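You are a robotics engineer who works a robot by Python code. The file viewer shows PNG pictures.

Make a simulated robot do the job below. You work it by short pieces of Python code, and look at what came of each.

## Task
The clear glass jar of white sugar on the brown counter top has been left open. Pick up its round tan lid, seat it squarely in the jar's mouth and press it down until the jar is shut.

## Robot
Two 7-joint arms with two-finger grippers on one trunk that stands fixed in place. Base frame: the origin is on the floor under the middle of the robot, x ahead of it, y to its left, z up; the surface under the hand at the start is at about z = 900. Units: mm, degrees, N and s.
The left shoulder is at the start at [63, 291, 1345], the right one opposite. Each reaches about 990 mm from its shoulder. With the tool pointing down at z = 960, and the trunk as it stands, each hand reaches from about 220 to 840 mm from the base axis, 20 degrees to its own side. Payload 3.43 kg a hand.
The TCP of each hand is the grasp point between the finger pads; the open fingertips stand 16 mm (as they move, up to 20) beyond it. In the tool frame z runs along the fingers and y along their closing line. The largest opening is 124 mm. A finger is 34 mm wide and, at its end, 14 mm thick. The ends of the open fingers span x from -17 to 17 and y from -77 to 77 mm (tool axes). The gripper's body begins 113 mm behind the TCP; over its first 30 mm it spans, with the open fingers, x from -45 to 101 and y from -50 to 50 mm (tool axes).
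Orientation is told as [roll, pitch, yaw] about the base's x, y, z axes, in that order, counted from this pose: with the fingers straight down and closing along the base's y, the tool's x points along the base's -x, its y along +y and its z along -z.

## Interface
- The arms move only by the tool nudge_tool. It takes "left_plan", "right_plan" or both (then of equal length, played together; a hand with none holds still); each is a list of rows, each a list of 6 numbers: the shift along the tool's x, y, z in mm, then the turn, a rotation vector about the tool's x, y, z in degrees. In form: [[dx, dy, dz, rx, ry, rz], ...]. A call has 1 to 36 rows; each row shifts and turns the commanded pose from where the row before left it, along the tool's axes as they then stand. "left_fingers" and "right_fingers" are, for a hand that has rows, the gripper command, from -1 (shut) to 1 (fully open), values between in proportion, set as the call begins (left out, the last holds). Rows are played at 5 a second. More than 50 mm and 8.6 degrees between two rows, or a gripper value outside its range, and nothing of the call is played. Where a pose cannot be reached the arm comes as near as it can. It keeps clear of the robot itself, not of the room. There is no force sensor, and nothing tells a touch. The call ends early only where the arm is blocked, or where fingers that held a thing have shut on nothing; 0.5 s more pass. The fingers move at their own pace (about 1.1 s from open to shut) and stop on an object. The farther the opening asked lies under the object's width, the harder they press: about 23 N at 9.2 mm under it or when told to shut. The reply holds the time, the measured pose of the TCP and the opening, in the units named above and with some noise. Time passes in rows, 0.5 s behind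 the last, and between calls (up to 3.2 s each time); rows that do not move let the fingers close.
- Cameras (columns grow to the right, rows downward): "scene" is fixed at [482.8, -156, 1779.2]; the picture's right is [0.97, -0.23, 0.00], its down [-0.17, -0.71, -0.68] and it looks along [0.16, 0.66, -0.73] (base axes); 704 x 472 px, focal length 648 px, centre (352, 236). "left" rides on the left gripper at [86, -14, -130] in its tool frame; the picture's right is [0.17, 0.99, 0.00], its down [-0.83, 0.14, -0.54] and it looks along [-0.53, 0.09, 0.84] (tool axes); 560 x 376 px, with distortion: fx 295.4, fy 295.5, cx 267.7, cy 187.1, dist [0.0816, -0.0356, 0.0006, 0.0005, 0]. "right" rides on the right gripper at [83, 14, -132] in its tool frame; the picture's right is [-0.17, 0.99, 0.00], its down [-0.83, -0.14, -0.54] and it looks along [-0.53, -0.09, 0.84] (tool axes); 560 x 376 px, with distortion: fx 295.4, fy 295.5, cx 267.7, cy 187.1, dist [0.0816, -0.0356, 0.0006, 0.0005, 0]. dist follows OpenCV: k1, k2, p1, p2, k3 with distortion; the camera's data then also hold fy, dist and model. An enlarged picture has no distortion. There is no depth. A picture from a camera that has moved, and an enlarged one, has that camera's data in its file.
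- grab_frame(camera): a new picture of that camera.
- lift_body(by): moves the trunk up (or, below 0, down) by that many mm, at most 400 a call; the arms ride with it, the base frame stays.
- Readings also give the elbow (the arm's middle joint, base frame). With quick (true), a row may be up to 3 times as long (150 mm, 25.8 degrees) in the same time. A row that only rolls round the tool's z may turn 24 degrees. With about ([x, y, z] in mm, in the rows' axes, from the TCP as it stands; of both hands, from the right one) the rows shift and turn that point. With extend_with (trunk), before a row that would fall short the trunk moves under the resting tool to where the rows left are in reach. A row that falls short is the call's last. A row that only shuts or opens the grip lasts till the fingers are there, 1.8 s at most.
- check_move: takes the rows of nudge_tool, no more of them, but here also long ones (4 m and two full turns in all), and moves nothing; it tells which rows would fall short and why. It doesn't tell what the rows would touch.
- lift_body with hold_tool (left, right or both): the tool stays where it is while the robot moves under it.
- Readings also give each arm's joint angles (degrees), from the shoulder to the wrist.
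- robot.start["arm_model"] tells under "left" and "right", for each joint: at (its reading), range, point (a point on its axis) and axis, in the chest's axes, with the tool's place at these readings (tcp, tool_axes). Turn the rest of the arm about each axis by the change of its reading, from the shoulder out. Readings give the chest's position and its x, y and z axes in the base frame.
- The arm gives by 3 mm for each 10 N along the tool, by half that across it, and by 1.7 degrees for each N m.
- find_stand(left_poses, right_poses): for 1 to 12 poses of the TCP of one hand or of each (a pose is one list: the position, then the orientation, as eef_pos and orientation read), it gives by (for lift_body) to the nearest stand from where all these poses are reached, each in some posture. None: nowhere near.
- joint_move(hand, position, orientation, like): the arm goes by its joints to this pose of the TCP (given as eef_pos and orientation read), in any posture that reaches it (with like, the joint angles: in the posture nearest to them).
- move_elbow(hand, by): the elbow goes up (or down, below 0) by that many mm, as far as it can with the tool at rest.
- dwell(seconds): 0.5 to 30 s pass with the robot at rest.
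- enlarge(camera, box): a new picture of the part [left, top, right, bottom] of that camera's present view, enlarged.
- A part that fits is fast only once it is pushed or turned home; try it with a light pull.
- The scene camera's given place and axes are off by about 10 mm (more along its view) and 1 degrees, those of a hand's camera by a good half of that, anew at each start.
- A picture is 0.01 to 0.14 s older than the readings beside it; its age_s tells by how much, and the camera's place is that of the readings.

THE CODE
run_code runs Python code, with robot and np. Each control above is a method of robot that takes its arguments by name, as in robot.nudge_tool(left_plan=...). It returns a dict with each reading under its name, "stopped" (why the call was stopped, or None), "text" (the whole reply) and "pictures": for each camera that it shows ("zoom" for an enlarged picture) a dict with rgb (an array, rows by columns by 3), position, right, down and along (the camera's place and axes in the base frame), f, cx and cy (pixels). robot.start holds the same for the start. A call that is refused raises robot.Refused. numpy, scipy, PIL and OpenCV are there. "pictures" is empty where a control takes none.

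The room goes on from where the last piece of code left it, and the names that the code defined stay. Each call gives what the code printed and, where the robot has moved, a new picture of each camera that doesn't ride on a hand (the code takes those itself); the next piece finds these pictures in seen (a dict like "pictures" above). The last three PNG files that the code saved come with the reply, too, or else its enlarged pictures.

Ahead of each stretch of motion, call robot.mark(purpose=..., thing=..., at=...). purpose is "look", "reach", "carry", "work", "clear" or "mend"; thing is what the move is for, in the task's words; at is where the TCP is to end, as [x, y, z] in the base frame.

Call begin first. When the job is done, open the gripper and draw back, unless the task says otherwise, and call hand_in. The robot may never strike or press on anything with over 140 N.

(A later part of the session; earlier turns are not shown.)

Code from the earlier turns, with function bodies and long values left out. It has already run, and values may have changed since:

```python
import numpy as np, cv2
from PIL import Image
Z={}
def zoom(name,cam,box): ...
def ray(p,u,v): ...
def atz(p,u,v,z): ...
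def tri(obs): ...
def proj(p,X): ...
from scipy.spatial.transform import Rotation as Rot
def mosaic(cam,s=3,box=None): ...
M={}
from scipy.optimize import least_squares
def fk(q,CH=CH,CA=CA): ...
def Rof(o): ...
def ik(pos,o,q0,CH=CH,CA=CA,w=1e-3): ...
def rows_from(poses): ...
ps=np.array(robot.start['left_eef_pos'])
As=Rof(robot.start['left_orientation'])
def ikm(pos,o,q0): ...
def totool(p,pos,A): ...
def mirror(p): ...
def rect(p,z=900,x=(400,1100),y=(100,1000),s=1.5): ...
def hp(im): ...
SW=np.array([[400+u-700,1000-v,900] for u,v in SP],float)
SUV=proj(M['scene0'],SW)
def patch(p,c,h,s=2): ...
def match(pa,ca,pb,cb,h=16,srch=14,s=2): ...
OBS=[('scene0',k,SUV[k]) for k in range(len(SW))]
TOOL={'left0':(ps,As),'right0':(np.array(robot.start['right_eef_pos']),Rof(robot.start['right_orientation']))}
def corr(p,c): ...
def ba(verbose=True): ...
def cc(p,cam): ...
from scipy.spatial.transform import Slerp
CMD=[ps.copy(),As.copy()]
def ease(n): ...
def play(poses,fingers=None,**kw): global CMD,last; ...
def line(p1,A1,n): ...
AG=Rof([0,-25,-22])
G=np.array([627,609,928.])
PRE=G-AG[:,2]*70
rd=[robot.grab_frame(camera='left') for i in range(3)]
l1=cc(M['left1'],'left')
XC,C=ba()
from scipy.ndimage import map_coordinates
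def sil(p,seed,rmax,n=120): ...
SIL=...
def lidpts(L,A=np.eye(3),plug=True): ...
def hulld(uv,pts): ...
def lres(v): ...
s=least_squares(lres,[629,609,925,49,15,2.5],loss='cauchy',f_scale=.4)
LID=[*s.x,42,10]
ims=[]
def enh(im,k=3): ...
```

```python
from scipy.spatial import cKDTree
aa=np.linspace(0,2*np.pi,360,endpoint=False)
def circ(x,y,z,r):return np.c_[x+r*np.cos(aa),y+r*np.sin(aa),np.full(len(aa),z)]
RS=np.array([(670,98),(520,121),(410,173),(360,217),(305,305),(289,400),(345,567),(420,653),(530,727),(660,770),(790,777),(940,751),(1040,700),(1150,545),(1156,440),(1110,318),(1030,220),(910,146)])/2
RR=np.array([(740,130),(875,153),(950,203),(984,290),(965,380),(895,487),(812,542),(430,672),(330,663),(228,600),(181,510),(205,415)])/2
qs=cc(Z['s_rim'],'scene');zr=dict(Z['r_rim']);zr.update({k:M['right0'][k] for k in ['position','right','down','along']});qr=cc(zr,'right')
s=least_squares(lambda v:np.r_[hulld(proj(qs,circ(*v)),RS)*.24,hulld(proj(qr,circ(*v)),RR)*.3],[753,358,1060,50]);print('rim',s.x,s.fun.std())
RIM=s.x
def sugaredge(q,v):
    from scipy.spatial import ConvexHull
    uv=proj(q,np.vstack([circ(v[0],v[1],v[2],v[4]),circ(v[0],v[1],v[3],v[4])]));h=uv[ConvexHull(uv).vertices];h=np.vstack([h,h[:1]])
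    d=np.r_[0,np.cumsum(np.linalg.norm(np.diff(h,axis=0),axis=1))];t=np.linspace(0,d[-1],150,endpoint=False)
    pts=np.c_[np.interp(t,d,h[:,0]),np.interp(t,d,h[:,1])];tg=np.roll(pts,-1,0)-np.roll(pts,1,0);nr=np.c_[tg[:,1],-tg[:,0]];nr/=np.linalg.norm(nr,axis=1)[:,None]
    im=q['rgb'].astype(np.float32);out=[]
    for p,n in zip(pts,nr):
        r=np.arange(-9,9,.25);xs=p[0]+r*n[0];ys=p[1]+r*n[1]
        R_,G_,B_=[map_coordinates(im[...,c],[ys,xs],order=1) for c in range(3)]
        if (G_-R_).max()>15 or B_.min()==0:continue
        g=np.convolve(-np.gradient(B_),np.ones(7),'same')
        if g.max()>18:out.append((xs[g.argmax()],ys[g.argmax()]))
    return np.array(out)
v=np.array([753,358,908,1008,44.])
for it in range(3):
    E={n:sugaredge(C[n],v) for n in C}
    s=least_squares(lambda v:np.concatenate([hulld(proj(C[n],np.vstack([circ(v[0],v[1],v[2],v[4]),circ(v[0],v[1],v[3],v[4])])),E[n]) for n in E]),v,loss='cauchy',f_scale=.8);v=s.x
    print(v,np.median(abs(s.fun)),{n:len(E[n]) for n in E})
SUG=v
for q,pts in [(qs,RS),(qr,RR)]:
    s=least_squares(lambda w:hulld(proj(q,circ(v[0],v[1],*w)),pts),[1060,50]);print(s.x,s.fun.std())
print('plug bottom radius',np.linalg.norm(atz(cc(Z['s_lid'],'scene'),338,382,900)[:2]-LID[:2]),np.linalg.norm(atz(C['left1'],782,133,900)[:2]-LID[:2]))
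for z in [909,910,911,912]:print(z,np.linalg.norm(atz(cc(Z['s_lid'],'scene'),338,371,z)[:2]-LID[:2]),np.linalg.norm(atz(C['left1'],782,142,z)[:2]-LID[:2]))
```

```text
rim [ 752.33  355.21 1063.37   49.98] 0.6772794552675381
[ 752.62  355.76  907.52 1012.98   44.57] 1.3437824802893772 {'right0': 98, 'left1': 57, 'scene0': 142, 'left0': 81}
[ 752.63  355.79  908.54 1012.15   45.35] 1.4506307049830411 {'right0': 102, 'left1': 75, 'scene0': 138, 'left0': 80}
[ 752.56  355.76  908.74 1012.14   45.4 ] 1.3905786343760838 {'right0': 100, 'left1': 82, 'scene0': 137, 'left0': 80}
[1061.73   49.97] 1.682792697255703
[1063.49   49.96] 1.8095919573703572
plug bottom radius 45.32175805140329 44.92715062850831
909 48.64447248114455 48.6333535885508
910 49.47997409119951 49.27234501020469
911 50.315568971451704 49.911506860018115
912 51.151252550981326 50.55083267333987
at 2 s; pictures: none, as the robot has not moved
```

```python
OFF=np.array([0.9,1.6,-2.0])
fwd=np.array([np.cos(np.radians(-22)),np.sin(np.radians(-22)),0]);lat=np.array([-fwd[1],fwd[0],0])
G=np.array([LID[0],LID[1],927.0])-4*fwd
robot.mark(purpose='reach',thing='round tan lid',at=[float(v) for v in G])
play(line(G-OFF,AG,5))
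if last['stopped'] is None and np.linalg.norm(np.array(last['left_eef_pos'])-G)<2.5:
    play([tuple(CMD)],-1)
M['left2']=mosaic('left',3);Image.fromarray(M['left2']['rgb']).save('left2.png')
TOOL['left2']=(np.array(last['left_eef_pos']),Rof(last['left_orientation']))
zoom('s2','scene',[270,200,420,301]);
```

```text
stopped: None | t 3.7 cmd [624.74 608.19 929.  ] pos [624.8, 608.2, 928.9] [0.0, -25.2, -22.1] grip 124.0 [-47.0, 120.9, 25.4, 76.7, -18.5, 18.7, 96.7] [46.3, 0.6, 1352.6]
s2 {'position': array([ 482.8, -156. , 1779.2]), 'right': array([ 0.97, -0.23,  0.  ]), 'down': array([-0.17, -0.71, -0.68]), 'along': array([ 0.16,  0.66, -0.73]), 'f': 3030.2, 'cx': 384.7, 'cy': 168.2, 'age_s': 0.037} (472, 704, 3)
at 4 s; pictures: scene, left2.png, s2.png
```

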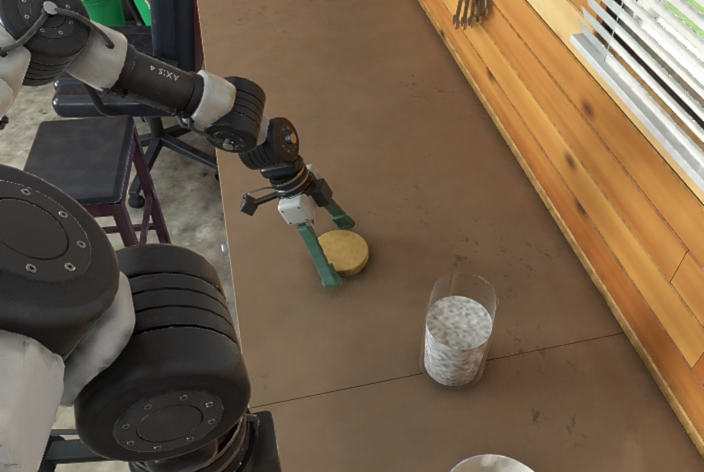

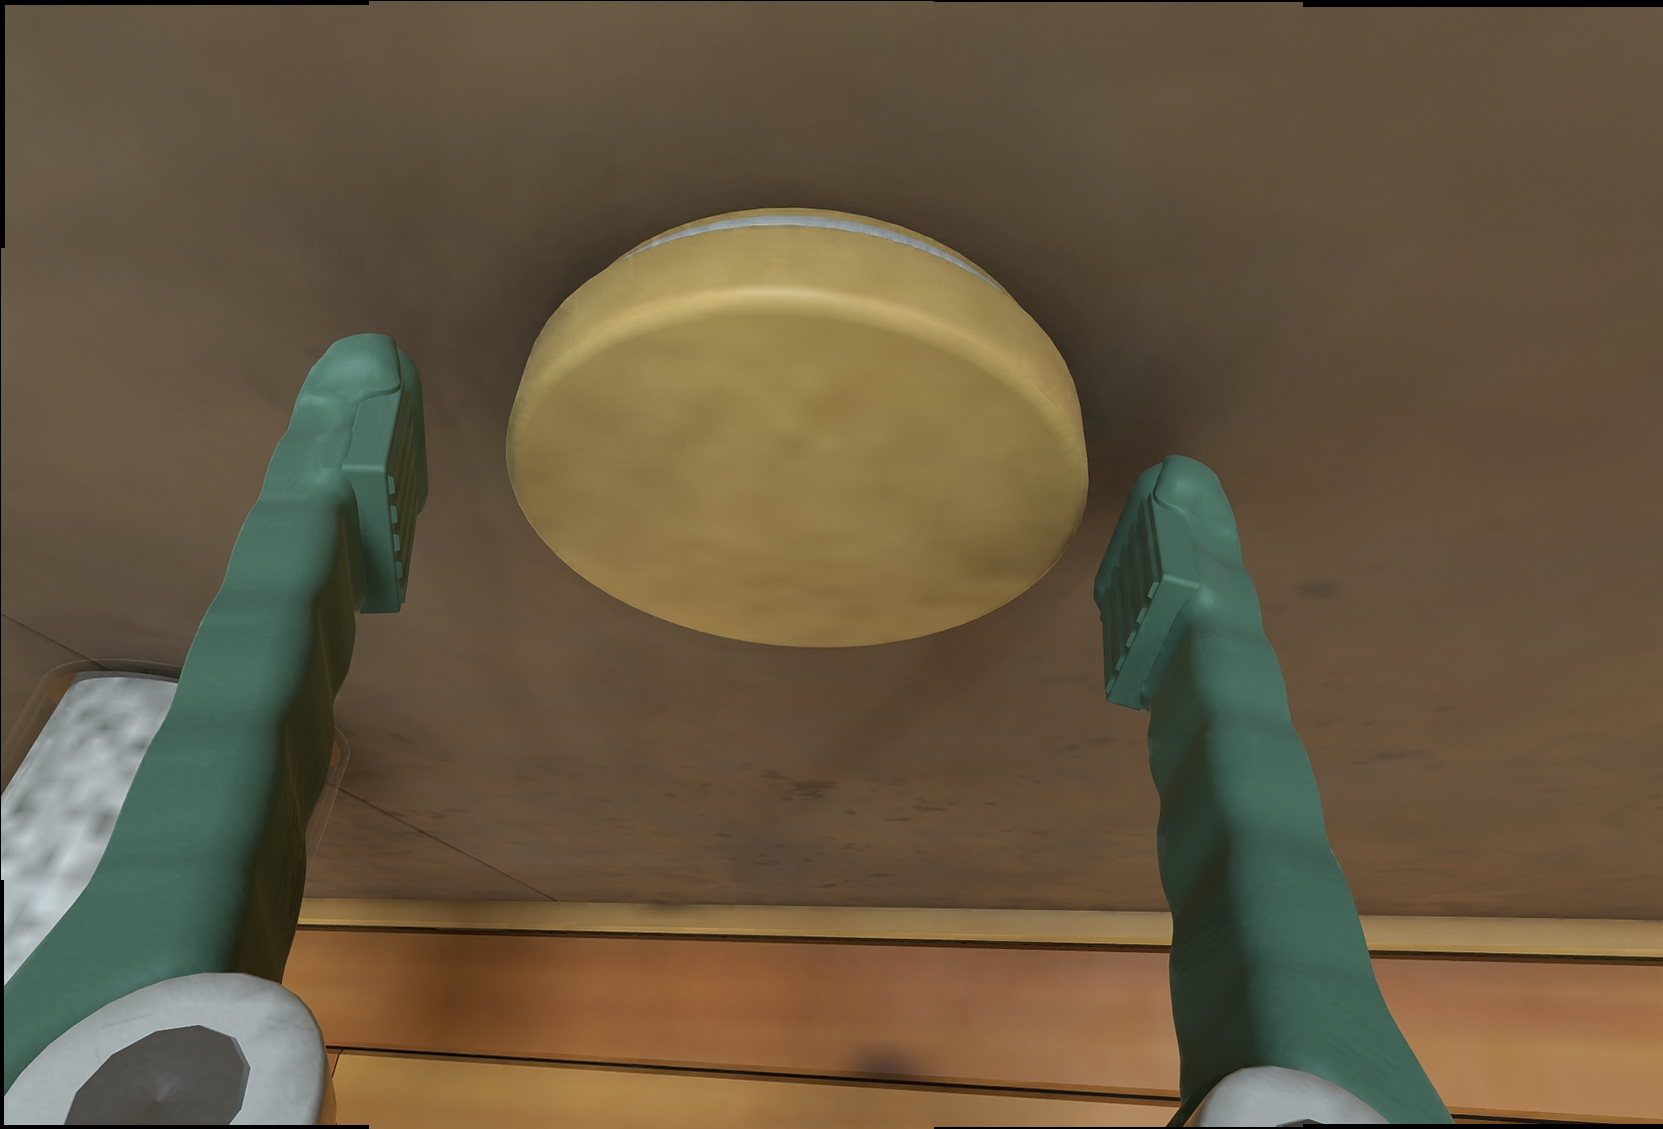

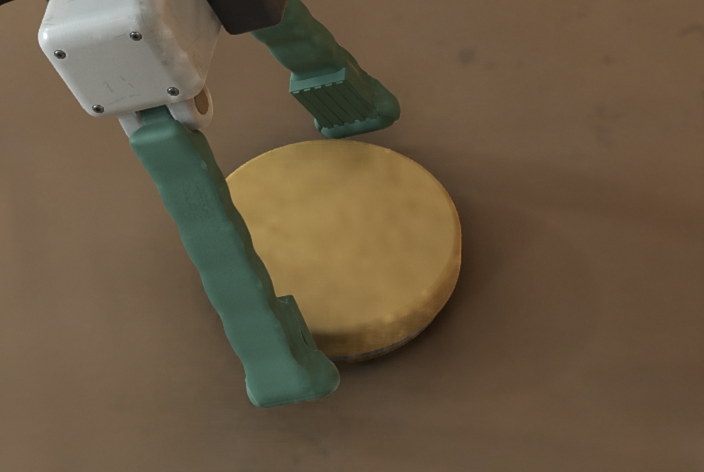

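```python
q=cc(M['left2'],'left');S2=sil(M['left2'],(797,440),340)
LID=[629.35,608.29,924.79,49.82,14.2,2.53,45.1,10.6]
def lidres(q,S,c,A,L=LID):
    top=lidpts([*c,*L[2+1:]],A,plug=False)
    pl=np.vstack([circ(0,0,-L[4]-L[7],L[6]),circ(0,0,-L[4],L[6])])@A.T+c
    return np.minimum(hulld(proj(q,top),S),hulld(proj(q,pl),S))*np.linalg.norm(q['position']-c)/q['f']
def fitlid(obs,c0,tilt=True):
    def f(v):
        A=Rot.from_rotvec(np.radians([v[3],v[4],0])).as_matrix()
        return np.r_[np.concatenate([lidres(q,S,v[:3],A) for q,S in obs]),v[3:]*(0.001 if tilt else 100)]
    s=least_squares(f,[*c0,0,0],loss='soft_l1',f_scale=.3);s=least_squares(f,s.x,loss='cauchy',f_scale=.3);return s.x,np.median(abs(s.fun))
print(fitlid([(q,S2)],LID[:3]),fitlid([(q,S2)],LID[:3],False))
p,A=TOOL['left2'];print('lid top centre in tool',A.T@(fitlid([(q,S2)],LID[:3],False)[0][:3]-p))
qs2=cc(Z['s2'],'scene')
for t in [(13,56,-20.5),(-13,56,-20.5),(13,63.6,7.2),(-13,63.6,7.2)]:print(t,proj(qs2,p+A@np.array(t)))
```

```text
(array([629.49, 608.93, 925.98,  -0.12,  -0.07]), np.float64(0.03814271358972776)) (array([629.44, 608.93, 926.06,  -0.  ,  -0.  ]), np.float64(0.04183058925412085))
lid top centre in tool [-2.43  2.42  4.28]
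(13, 56, -20.5) [[290.1  91.1]]
(-13, 56, -20.5) [[349.45  77.6 ]]
(13, 63.6, 7.2) [[324.79 125.82]]
(-13, 63.6, 7.2) [[383.36 112.89]]
at 4 s; pictures: none, as the robot has not moved
```

```python
G=CMD[0]+2.2*lat+[0,0,-1.7]
robot.mark(purpose='reach',thing='round tan lid',at=[float(v) for v in G])
play([(G,AG),(G,AG),(G,AG)],-1)
def lidview(name,box=[100,40,450,250]):
    M[name]=mosaic('left',3,box);m=M[name];Image.fromarray(m['rgb']).save(name+'.png')
    TOOL[name]=(np.array(last['left_eef_pos']),Rof(last['left_orientation']));return m
m=lidview('left3')
zoom('s3','scene',[270,200,420,301]);
```

```text
stopped: None | t 4.8 cmd [625.57 610.23 927.3 ] pos [624.6, 610.8, 926.9] [0.0, -25.3, -22.1] grip 99.9 [-47.3, 121.0, 25.5, 76.3, -18.3, 18.9, 96.7] [46.3, 0.6, 1352.5]
s3 {'position': array([ 482.8, -156. , 1779.2]), 'right': array([ 0.97, -0.23,  0.  ]), 'down': array([-0.17, -0.71, -0.68]), 'along': array([ 0.16,  0.66, -0.73]), 'f': 3030.2, 'cx': 384.7, 'cy': 168.2, 'age_s': 0.02} (472, 704, 3)
at 5 s; pictures: scene, left3.png, s3.png
```

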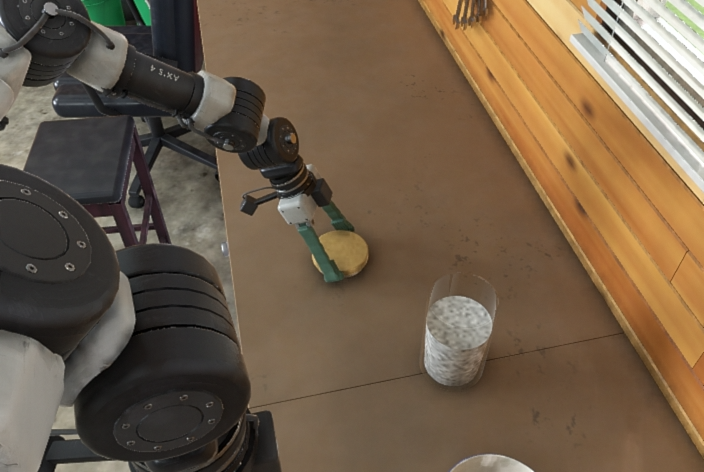

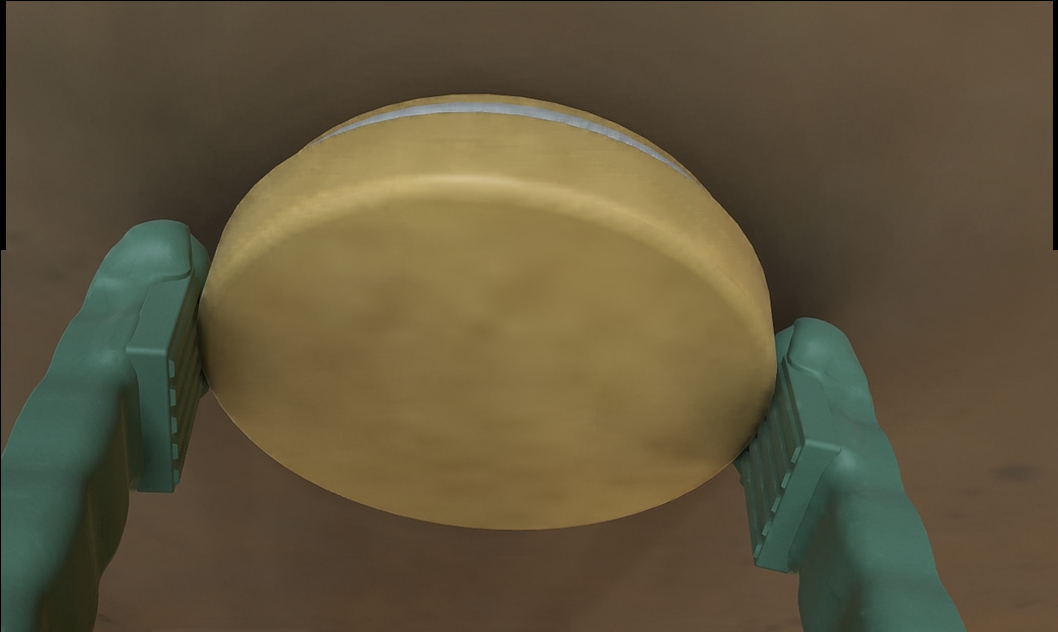

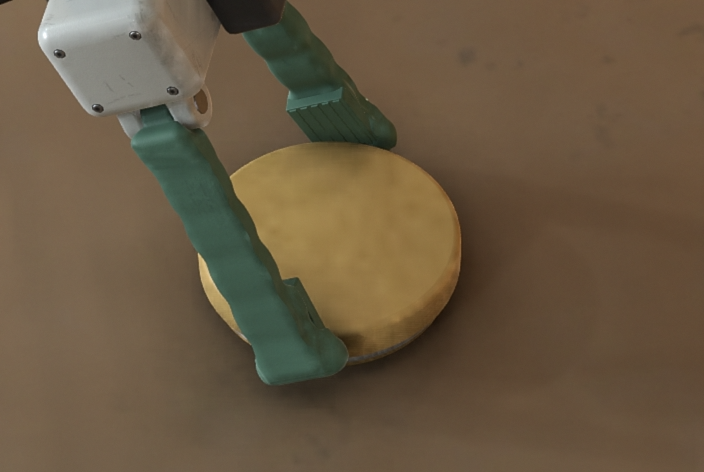

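```python
def bez(P,n):
    from math import comb
    P=np.array(P,float);k=len(P)-1;t=np.linspace(0,1,400)[:,None]
    c=sum(comb(k,i)*t**i*(1-t)**(k-i)*P[i] for i in range(k+1));d=np.r_[0,np.cumsum(np.linalg.norm(np.diff(c,axis=0),axis=1))]
    return [np.array([np.interp(s*d[-1],d,c[:,j]) for j in range(3)]) for s in ease(n)]
JAR=np.array([752.5,355.5,1063.3])
H=JAR-4.3*fwd+[0,0,42]
path=bez([CMD[0],CMD[0]+[0,0,215],(700,455,1150),H],15)
for p in path:print(p,round(np.linalg.norm(p[:2]-JAR[:2])),round(p[2]-27-JAR[2]))
t=robot.check_move(left_plan=rows_from([tuple(CMD)]+[(p,AG) for p in path]+[(H-[0,0,45],AG)]))['text'];print(t)
ok=all(np.linalg.norm(p[:2]-JAR[:2])>150 or p[2]-27-JAR[2]>13 for p in path)
if ok and t.startswith('every'):
    robot.mark(purpose='carry',thing='round tan lid',at=[float(v) for v in H])
    play([(p,AG) for p in path])
    m=lidview('left4',None)
    zoom('s4','scene',[375,225,555,346]);zoom('r4','right',[425,205,560,296]);
```

```text
[625.58 610.19 932.54] 285 -158
[625.79 609.76 947.29] 284 -143
[626.66 607.95 970.01] 282 -120
[628.9  603.28 998.92] 277 -91
[ 633.52  593.67 1031.71] 266 -59
[ 641.61  576.85 1064.91] 248 -25
[ 653.77  551.61 1093.79] 220 3
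[ 669.25  519.55 1114.06] 184 24
[ 686.19  484.56 1124.61] 145 34
[ 702.8   450.34 1127.17] 107 37
[ 717.87  419.45 1124.34] 73 34
[ 730.54  393.57 1118.61] 44 28
[ 740.2   373.92 1112.24] 22 22
[ 746.35  361.48 1107.24] 9 17
[ 748.51  357.11 1105.3 ] 4 15
every row is in reach
stopped: None | t 8.3 cmd [ 748.51  357.11 1105.3 ] pos [748.3, 357.4, 1104.8] [0.0, -25.3, -22.1] grip 99.9 [-40.1, 143.6, 46.8, 79.3, -42.8, 16.0, 116.8] [46.6, 0.7, 1352.5]
s4 {'position': array([ 482.8, -156. , 1779.2]), 'right': array([ 0.97, -0.23,  0.  ]), 'down': array([-0.17, -0.71, -0.68]), 'along': array([ 0.16,  0.66, -0.73]), 'f': 2529.3, 'cx': -88.8, 'cy': 42.9, 'age_s': 0.036} (472, 704, 3)
r4 {'position': array([ 349.9,   42.2, 1415.6]), 'right': array([ 0.17,  0.99, -0.  ]), 'down': array([ 0.83, -0.14,  0.54]), 'along': array([ 0.53, -0.09, -0.84]), 'f': 1247.4, 'cx': -624.3, 'cy': -71.8, 'age_s': 0.022} (375, 560, 3)
at 8 s; pictures: scene, left4.png, s4.png, r4.png
```

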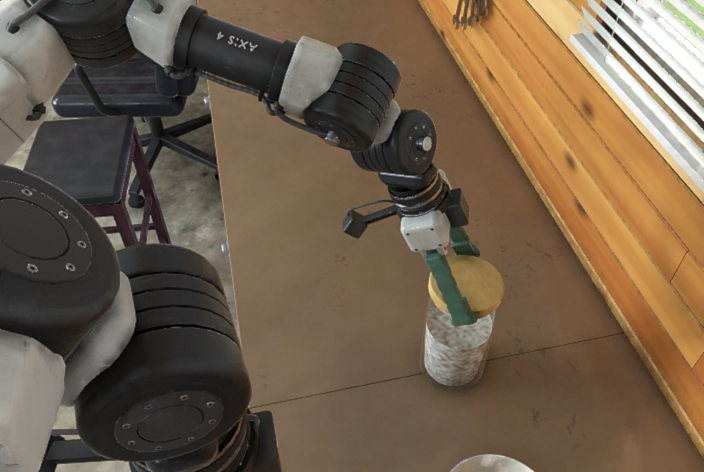

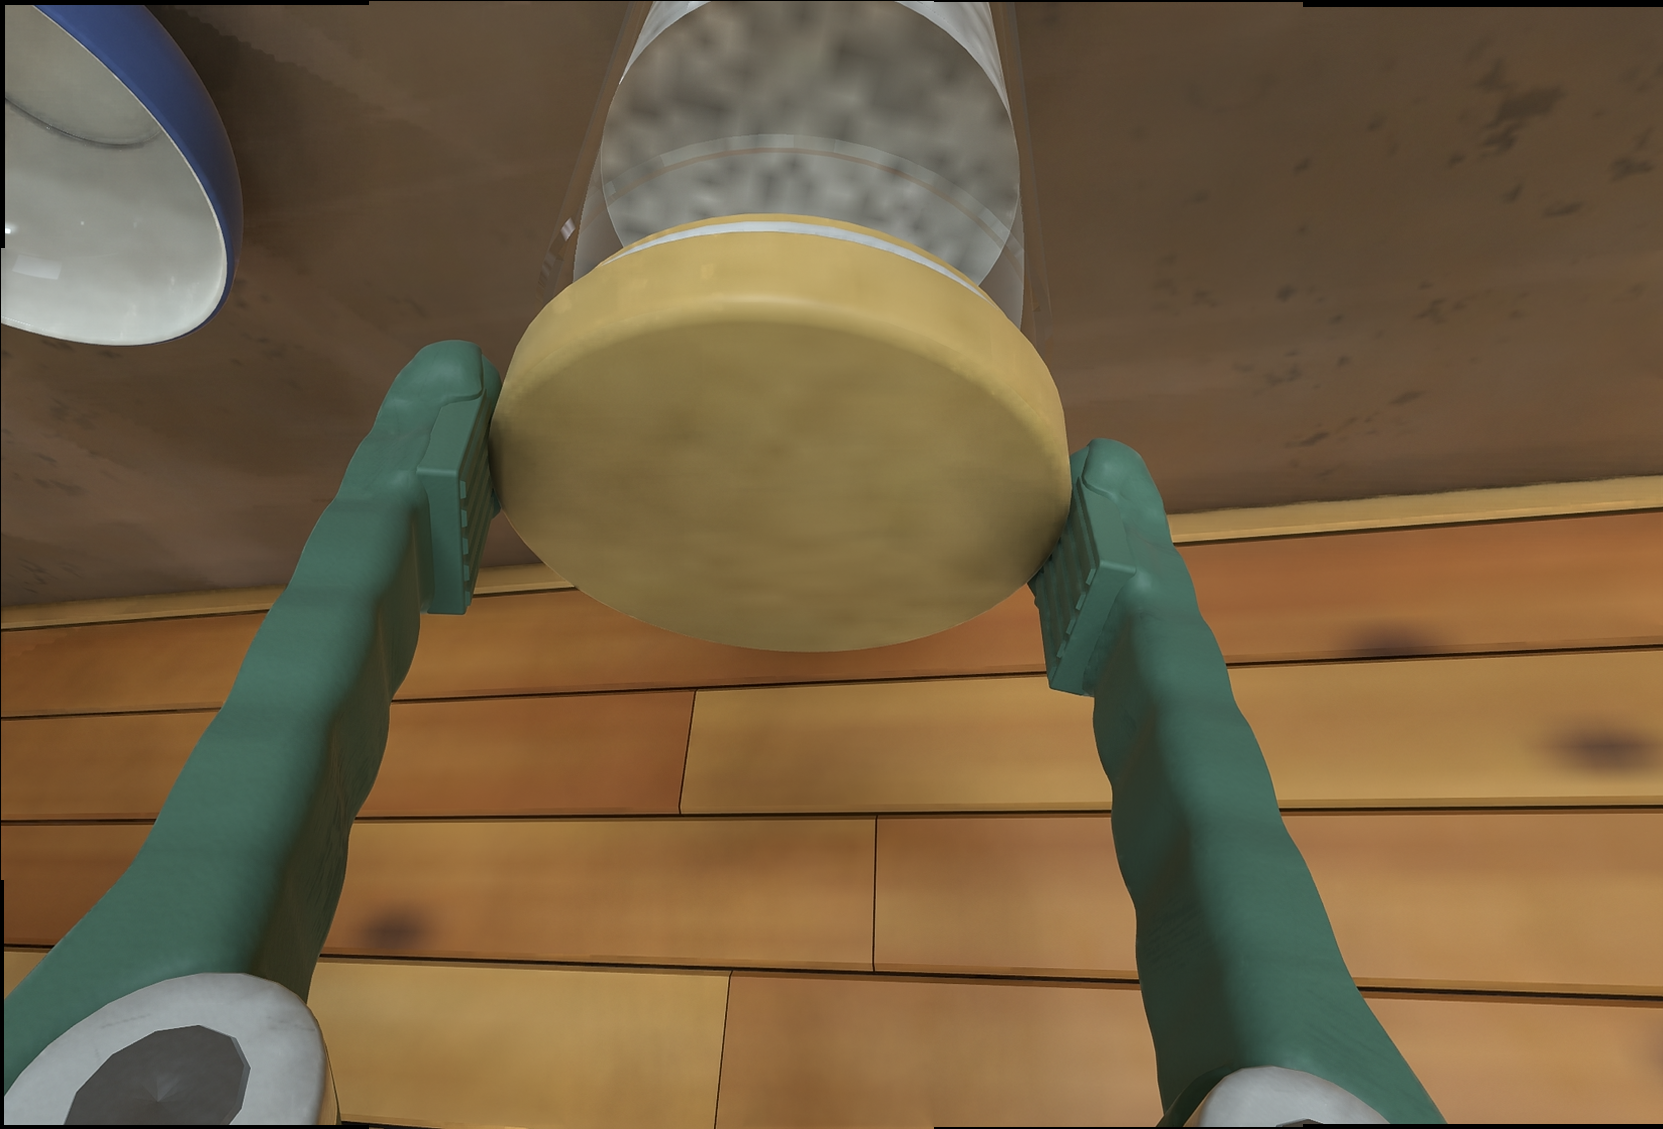

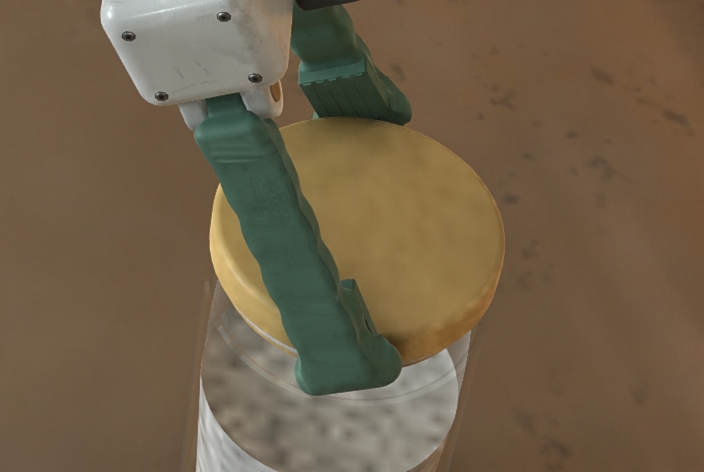

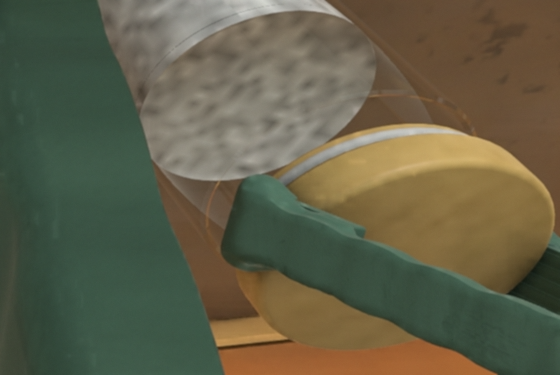

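```python
from scipy.spatial import ConvexHull
def lidedges(q,v,w=12,n=200):
    A=Rot.from_rotvec(np.radians([v[3],v[4],0])).as_matrix()
    uv=proj(q,lidpts([*v[:3],*LID[3:]],A));h=uv[ConvexHull(uv).vertices];h=np.vstack([h,h[:1]])
    d=np.r_[0,np.cumsum(np.linalg.norm(np.diff(h,axis=0),axis=1))];t=np.linspace(0,d[-1],n,endpoint=False)
    pts=np.c_[np.interp(t,d,h[:,0]),np.interp(t,d,h[:,1])];tg=np.roll(pts,-1,0)-np.roll(pts,1,0);nr=np.c_[tg[:,1],-tg[:,0]];nr/=np.linalg.norm(nr,axis=1)[:,None]
    im=q['rgb'].astype(np.float32);out=[]
    for p,nn in zip(pts,nr):
        r=np.arange(-w,w,.25);xs=p[0]+r*nn[0];ys=p[1]+r*nn[1]
        R_,G_,B_=[map_coordinates(im[...,c],[ys,xs],order=1) for c in range(3)]
        if (G_-R_).max()>6 or B_.min()==0:continue
        g=np.convolve(-np.gradient(G_-B_),np.ones(7),'same')
        pk=[i for i in range(1,len(g)-1) if g[i]>=g[i-1] and g[i]>=g[i+1] and g[i]>max(5,.5*g.max())]
        if pk:out.append((xs[pk[-1]],ys[pk[-1]]))
        else:
            g=np.convolve(np.gradient(R_-G_),np.ones(7),'same')
            if g.max()>8:out.append((xs[g.argmax()],ys[g.argmax()]))
    return np.array(out)
q4=cc(M['left4'],'left');qs4=cc(Z['s4'],'scene')
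zr=dict(Z['r4']);zr.update({k:M['right0'][k] for k in ['position','right','down','along']});qr4=cc(zr,'right')
v=np.array([752.5,355.5,1103,0,0.])
for w in [12,5]:
    E4=[(q,lidedges(q,v,w)) for q in [q4,qs4,qr4]];v,e=fitlid(E4[:1],v[:3]);print('hand',v,e,[len(x[1]) for x in E4])
print('all',fitlid(E4,v[:3]));print('scene+right',fitlid(E4[1:],v[:3]))
q3=cc(M['left3'],'left');print('at grasp',fitlid([(q3,lidedges(q3,np.array([629,608,926,0,0.]),10))],LID[:3]))
V4=v
z=zoom('l_rim','left',[170,25,360,152]);ql=cc(z,'left')
im=cv2.resize(enh(z['rgb'],2.5),None,fx=3,fy=3,interpolation=cv2.INTER_CUBIC)
for u,vv in proj(ql,circ(*RIM))[::3]:cv2.circle(im,(int(u*3+1),int(vv*3+1)),2,(255,0,0),-1)
Image.fromarray(im).save('l_rim.png')
```

```text
hand [ 752.43  355.02 1101.69   -0.15   -0.13] 0.03157778008929676 [121, 127, 117]
hand [ 752.41  355.04 1101.85   -0.09    0.07] 0.04039032373251609 [163, 134, 127]
all (array([ 752.16,  354.9 , 1101.68,   -0.08,    0.04]), np.float64(0.260595712027733))
scene+right (array([ 752.06,  355.33, 1101.37,   -0.56,   -0.06]), np.float64(0.2535601125436866))
at grasp (array([628.95, 608.56, 925.2 ,  -0.06,  -0.  ]), np.float64(0.03761531293184222))
l_rim {'position': array([ 618.9,  393.6, 1185.7]), 'right': array([ 0.23,  0.97, -0.07]), 'down': array([ 0.54, -0.07,  0.84]), 'along': array([ 0.81, -0.23, -0.54]), 'f': 878.3, 'cx': 287.9, 'cy': 475.7, 'age_s': 0.047} (375, 560, 3)
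at 8 s; pictures: l_rim.png
```

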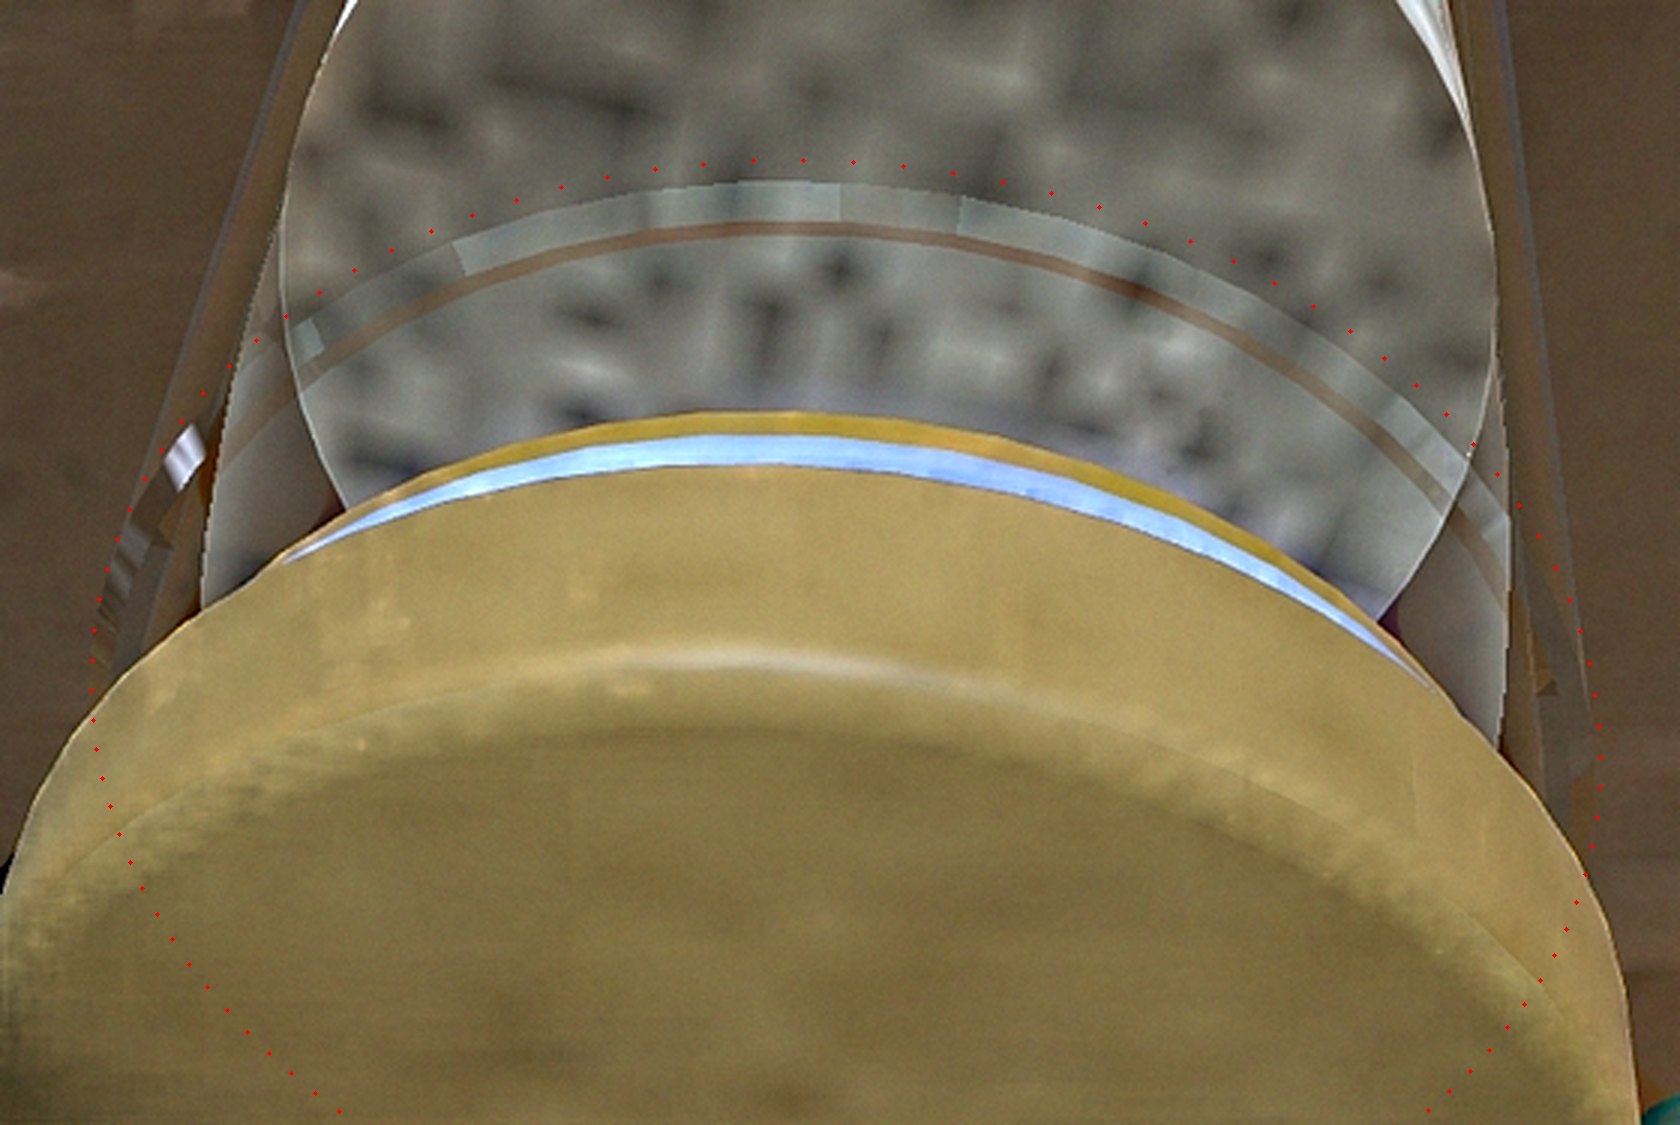

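```python
Wp=(np.array([(296,0),(211,250),(124,510),(1505,0),(1549,350),(1592,700)])-1)/3
Rp=(np.array([(310,318),(452,241),(645,191),(790,180),(962,197),(1200,277),(1400,402),(1508,521)])-1)/3
s=least_squares(lambda v:hulld(proj(ql,np.vstack([circ(*v,1063,50),circ(*v,920,50)])),Wp),[752.5,355.5]);print('axis from walls',s.x,s.fun)
for R in [50,49.5]:
    s2=least_squares(lambda v:hulld(proj(ql,circ(*v,R)),Rp),[752.5,355.5,1063]);print(R,s2.x,s2.fun)
    s2=least_squares(lambda v:np.r_[hulld(proj(ql,circ(*v,R)),Rp)*.17,hulld(proj(qs,circ(*v,50)),RS)*.24,hulld(proj(qr,circ(*v,50)),RR)*.15],[752.5,355.5,1063]);print('joint',R,s2.x,s2.fun.std())
for nm,(q,S),qq,pts in [('scene',E4[1],qs,RS),('right',E4[2],qr,RR)]:
    a=least_squares(lambda v:lidres(q,S,np.array([*v,1101.8]),np.eye(3)),[752,355],loss='cauchy',f_scale=.3).x
    b=least_squares(lambda v:hulld(proj(qq,circ(*v,1064,50)),pts),[752,355]).x;print(nm,'lid',a,'rim',b,(b-a)@fwd[:2],(b-a)@lat[:2])
```

```text
axis from walls [752.69 354.79] [-0.45  0.12  0.26 -1.12  0.03  0.86]
50 [ 753.48  354.43 1063.3 ] [-0.59  0.25  0.29  0.74  0.33 -1.48 -0.2   0.66]
joint 50 [ 752.43  354.27 1064.06] 0.480349090841531
49.5 [ 752.23  354.84 1064.59] [-0.59  0.25  0.29  0.74  0.33 -1.48 -0.2   0.66]
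joint 49.5 [ 752.44  354.55 1063.64] 0.416994135644264
scene lid [751.92 354.39] rim [752.19 353.95] 0.4185587364104149 -0.3054554007196393
right lid [751.62 355.42] rim [751.74 355.44] 0.1024547088046913 0.05999003167102961
at 8 s; pictures: none, as the robot has not moved
```

```python
S=CMD[0]+[0.2,-0.3,0];S[2]=1084.0
robot.mark(purpose='carry',thing='round tan lid',at=[float(v) for v in S])
play(line(S,AG,6))
def look(tag,ztop):
    m=lidview('left'+tag,[100,0,450,235]);zs=zoom('s'+tag,'scene',[385,250,535,351]);zr=zoom('r'+tag,'right',[435,200,560,284])
    zr=dict(zr);zr.update({k:M['right0'][k] for k in ['position','right','down','along']})
    Q=[cc(m,'left'),cc(zs,'scene'),cc(zr,'right')];v=np.array([752.5,355,ztop,0,0.])
    for w in [16,6]:
        E=[(q,lidedges(q,v,w)) for q in Q];v,e=fitlid(E,v[:3])
    print('all',v,e,[len(x[1]) for x in E]);print('hand',fitlid(E[:1],v[:3]));print('scene+right',fitlid(E[1:],v[:3]));return Q,v
Q5,V5=look('5',last['left_eef_pos'][2]-3)
```

```text
stopped: None | t 9.7 cmd [ 748.71  356.81 1084.  ] pos [747.9, 357.6, 1084.1] [0.0, -25.3, -22.1] grip 99.9 [-42.2, 143.6, 46.5, 79.3, -41.2, 14.6, 116.9] [46.3, 0.5, 1352.6]
s5 {'position': array([ 482.8, -156. , 1779.2]), 'right': array([ 0.97, -0.23,  0.  ]), 'down': array([-0.17, -0.71, -0.68]), 'along': array([ 0.16,  0.66, -0.73]), 'f': 3030.2, 'cx': -152.7, 'cy': -65.4, 'age_s': 0.02} (472, 704, 3)
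r5 {'position': array([ 349.7,   42. , 1415.2]), 'right': array([ 0.17,  0.99, -0.  ]), 'down': array([ 0.83, -0.14,  0.54]), 'along': array([ 0.53, -0.09, -0.84]), 'f': 1352.9, 'cx': -724.4, 'cy': -55.9, 'age_s': 0.039} (375, 560, 3)
all [ 752.02  355.44 1080.53   -0.48   -0.17] 0.16226998096882134 [165, 134, 135]
hand (array([ 751.42,  355.86, 1081.47,   -0.01,    0.19]), np.float64(0.03898277783447386))
scene+right (array([ 751.96,  355.13, 1080.6 ,   -0.23,    0.03]), np.float64(0.16741358536540069))
at 10 s; pictures: scene, left5.png, s5.png, r5.png
```

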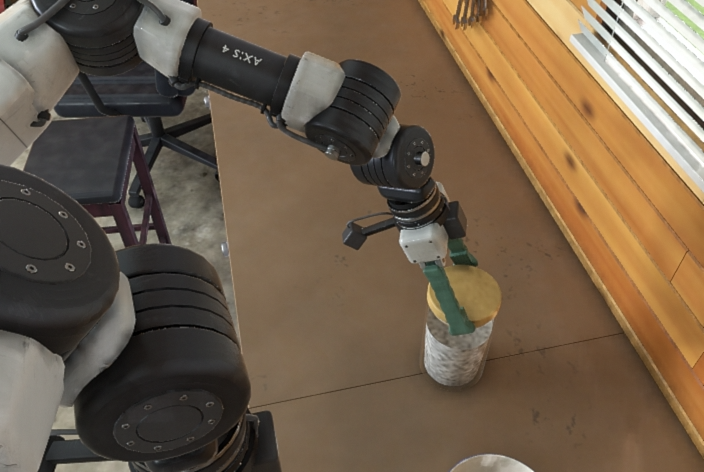

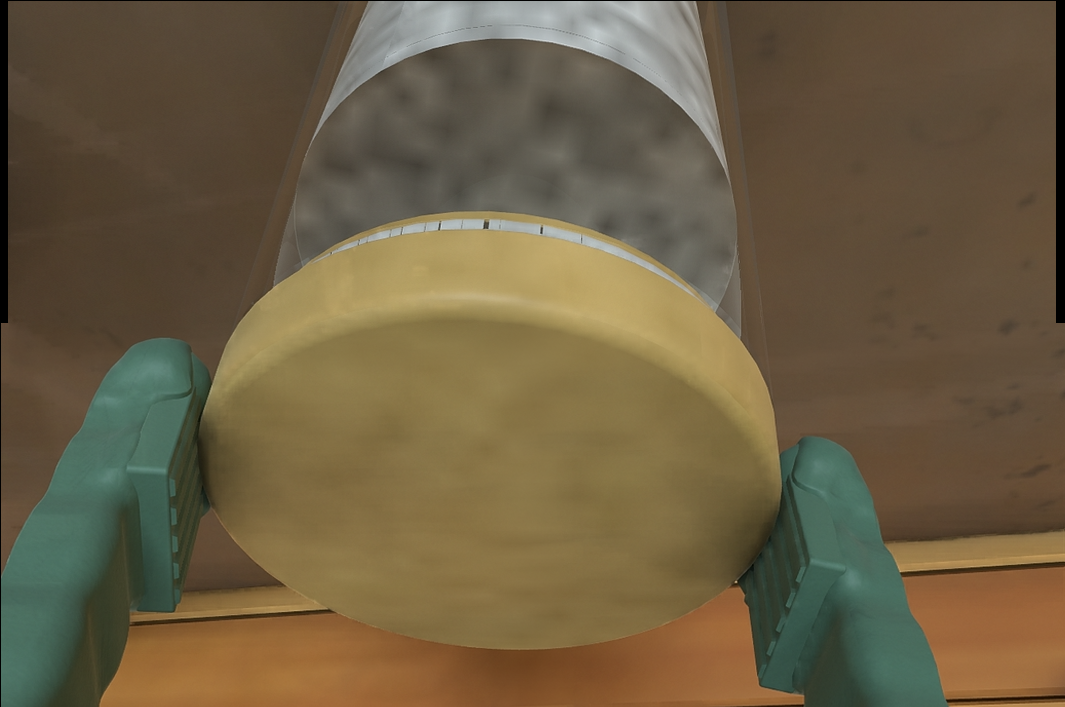

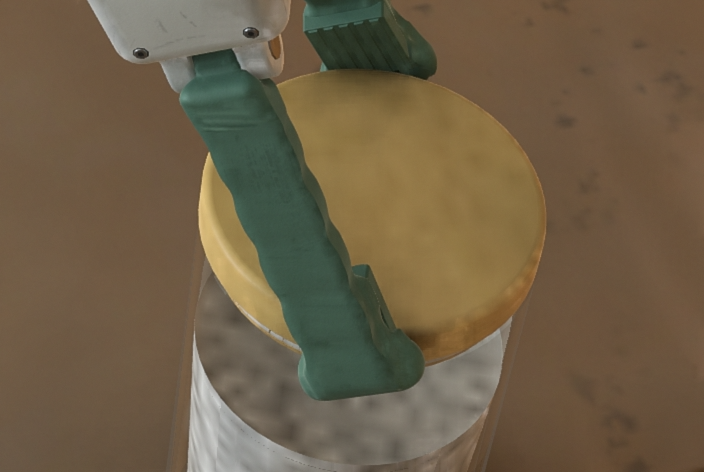

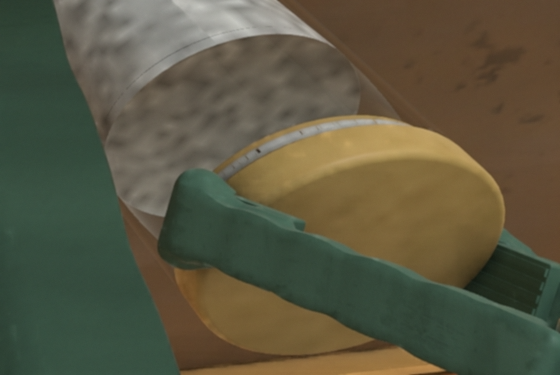

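```python
PR=S+1.5*fwd;PR[2]=1071.5
robot.mark(purpose='work',thing='round tan lid',at=[float(S[0]),float(S[1]),1081.0])
play(line(PR,AG,6)+[(PR,AG)])
Q6,V6=look('6',1078)
```

```text
stopped: None | t 11.2 cmd [ 750.1   356.25 1071.5 ] pos [748.8, 358.4, 1081.7] [0.0, -25.7, -22.0] grip 99.9 [-42.7, 143.5, 46.5, 79.0, -40.4, 14.3, 116.8] [42.7, -0.7, 1352.7]
s6 {'position': array([ 482.8, -156. , 1779.2]), 'right': array([ 0.97, -0.23,  0.  ]), 'down': array([-0.17, -0.71, -0.68]), 'along': array([ 0.16,  0.66, -0.73]), 'f': 3030.2, 'cx': -152.7, 'cy': -65.4, 'age_s': 0.019} (472, 704, 3)
r6 {'position': array([ 348.5,   43.6, 1414.2]), 'right': array([0.17, 0.99, 0.  ]), 'down': array([ 0.83, -0.14,  0.54]), 'along': array([ 0.53, -0.09, -0.84]), 'f': 1352.9, 'cx': -724.4, 'cy': -55.9, 'age_s': 0.038} (375, 560, 3)
all [ 752.83  354.58 1079.06   -0.01    1.36] 0.29717731901966365 [125, 133, 135]
hand (array([ 752.16,  355.01, 1078.43,   -0.05,    0.38]), np.float64(0.05587303256903302))
scene+right (array([ 751.92,  353.75, 1080.32,   -0.31,    0.42]), np.float64(0.09594477569574465))
at 11 s; pictures: scene, left6.png, s6.png, r6.png
```

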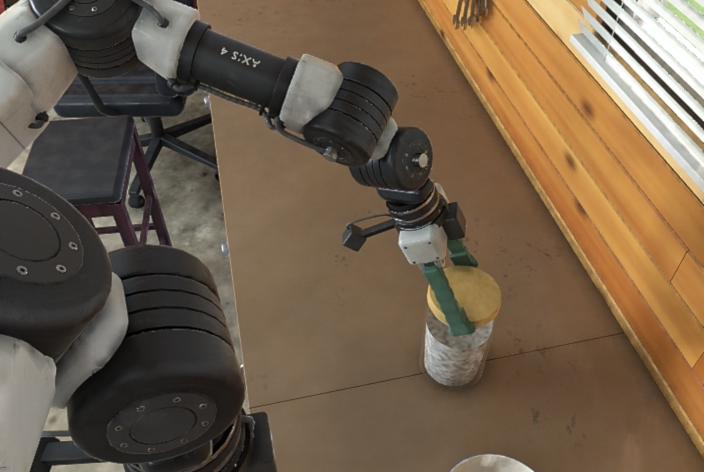

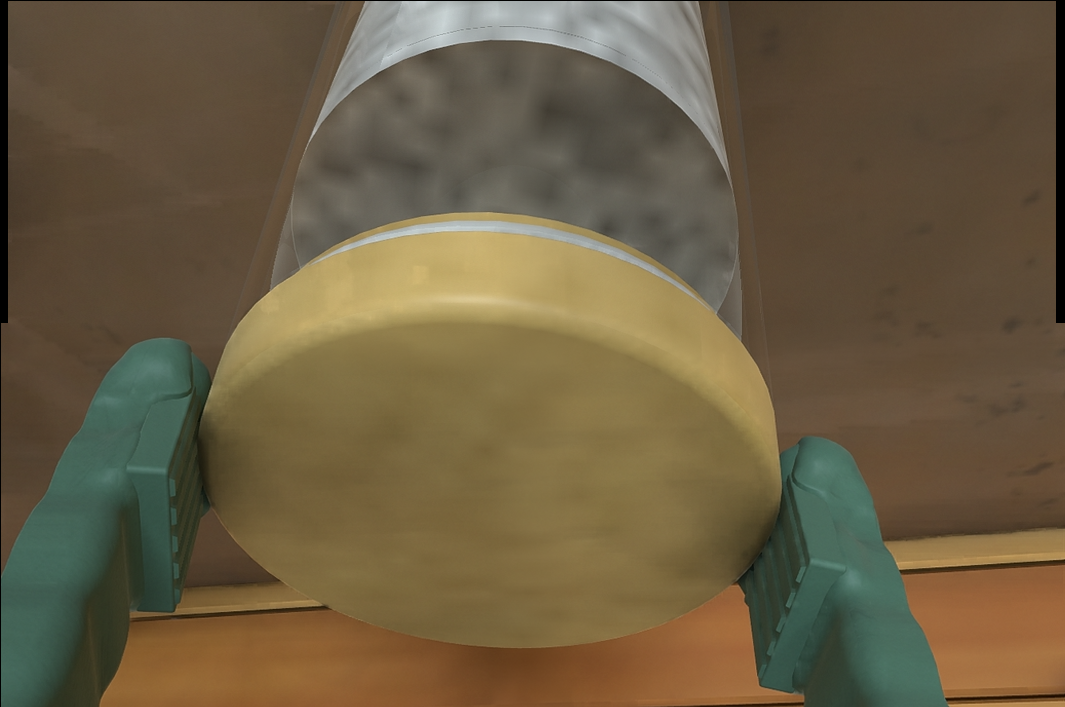

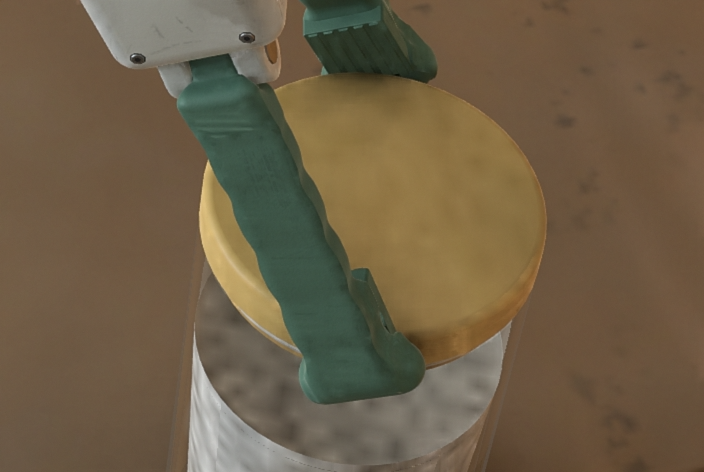

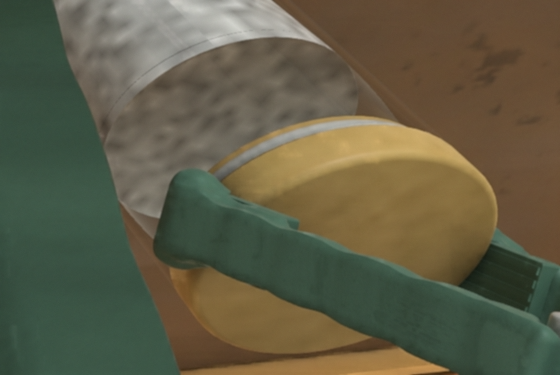

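```python
PU=S.copy();PU[2]=1085.0
robot.mark(purpose='work',thing='round tan lid',at=[float(v) for v in PU])
play(line(PU,AG,6))
Q7,V7=look('7',1079)
def shift(a,b,box):
    x0,y0,x1,y1=box;A=cv2.cvtColor(a,cv2.COLOR_RGB2GRAY).astype(np.float32);B=cv2.cvtColor(b,cv2.COLOR_RGB2GRAY).astype(np.float32)
    W=np.array([[1,0,x0],[0,1,y0]],np.float32);c,W=cv2.findTransformECC(A[y0:y1,x0:x1],B,W,cv2.MOTION_TRANSLATION,(3,200,1e-6),None,5);return W[:,2]-[x0,y0],round(c,3)
for t in ['5','7']:
    print(t,'vs pressed: lid',shift(Z['s6']['rgb'],Z['s'+t]['rgb'],(440,75,560,300)),'jar',shift(Z['s6']['rgb'],Z['s'+t]['rgb'],(185,410,510,462)))
```

```text
stopped: None | t 12.9 cmd [ 748.71  356.81 1085.  ] pos [748.3, 358.2, 1084.8] [0.0, -25.1, -21.9] grip 99.9 [-42.0, 143.7, 46.4, 79.1, -41.2, 14.8, 116.9] [45.1, 0.3, 1353.6]
s7 {'position': array([ 482.8, -156. , 1779.2]), 'right': array([ 0.97, -0.23,  0.  ]), 'down': array([-0.17, -0.71, -0.68]), 'along': array([ 0.16,  0.66, -0.73]), 'f': 3030.2, 'cx': -152.7, 'cy': -65.4, 'age_s': 0.052} (472, 704, 3)
r7 {'position': array([ 350.9,   43.3, 1413.6]), 'right': array([0.16, 0.99, 0.  ]), 'down': array([ 0.83, -0.14,  0.54]), 'along': array([ 0.53, -0.09, -0.84]), 'f': 1352.9, 'cx': -724.4, 'cy': -55.9, 'age_s': 0.038} (375, 560, 3)
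all [ 752.33  355.28 1081.89   -0.18   -0.22] 0.23922779442028302 [78, 135, 117]
hand (array([ 753.33,  356.72, 1082.87,   -0.15,    0.06]), np.float64(0.03927673219895099))
scene+right (array([ 752.38,  355.2 , 1081.82,    0.11,    0.01]), np.float64(0.16066691516228654))
5 vs pressed: lid (array([-0.26, -3.55]), 0.994) jar (array([-0.06, -0.05]), 0.998)
7 vs pressed: lid (array([ 1.59, -7.2 ]), 0.994) jar (array([-0.04, -0.04]), 0.993)
at 13 s; pictures: scene, left7.png, s7.png, r7.png
```

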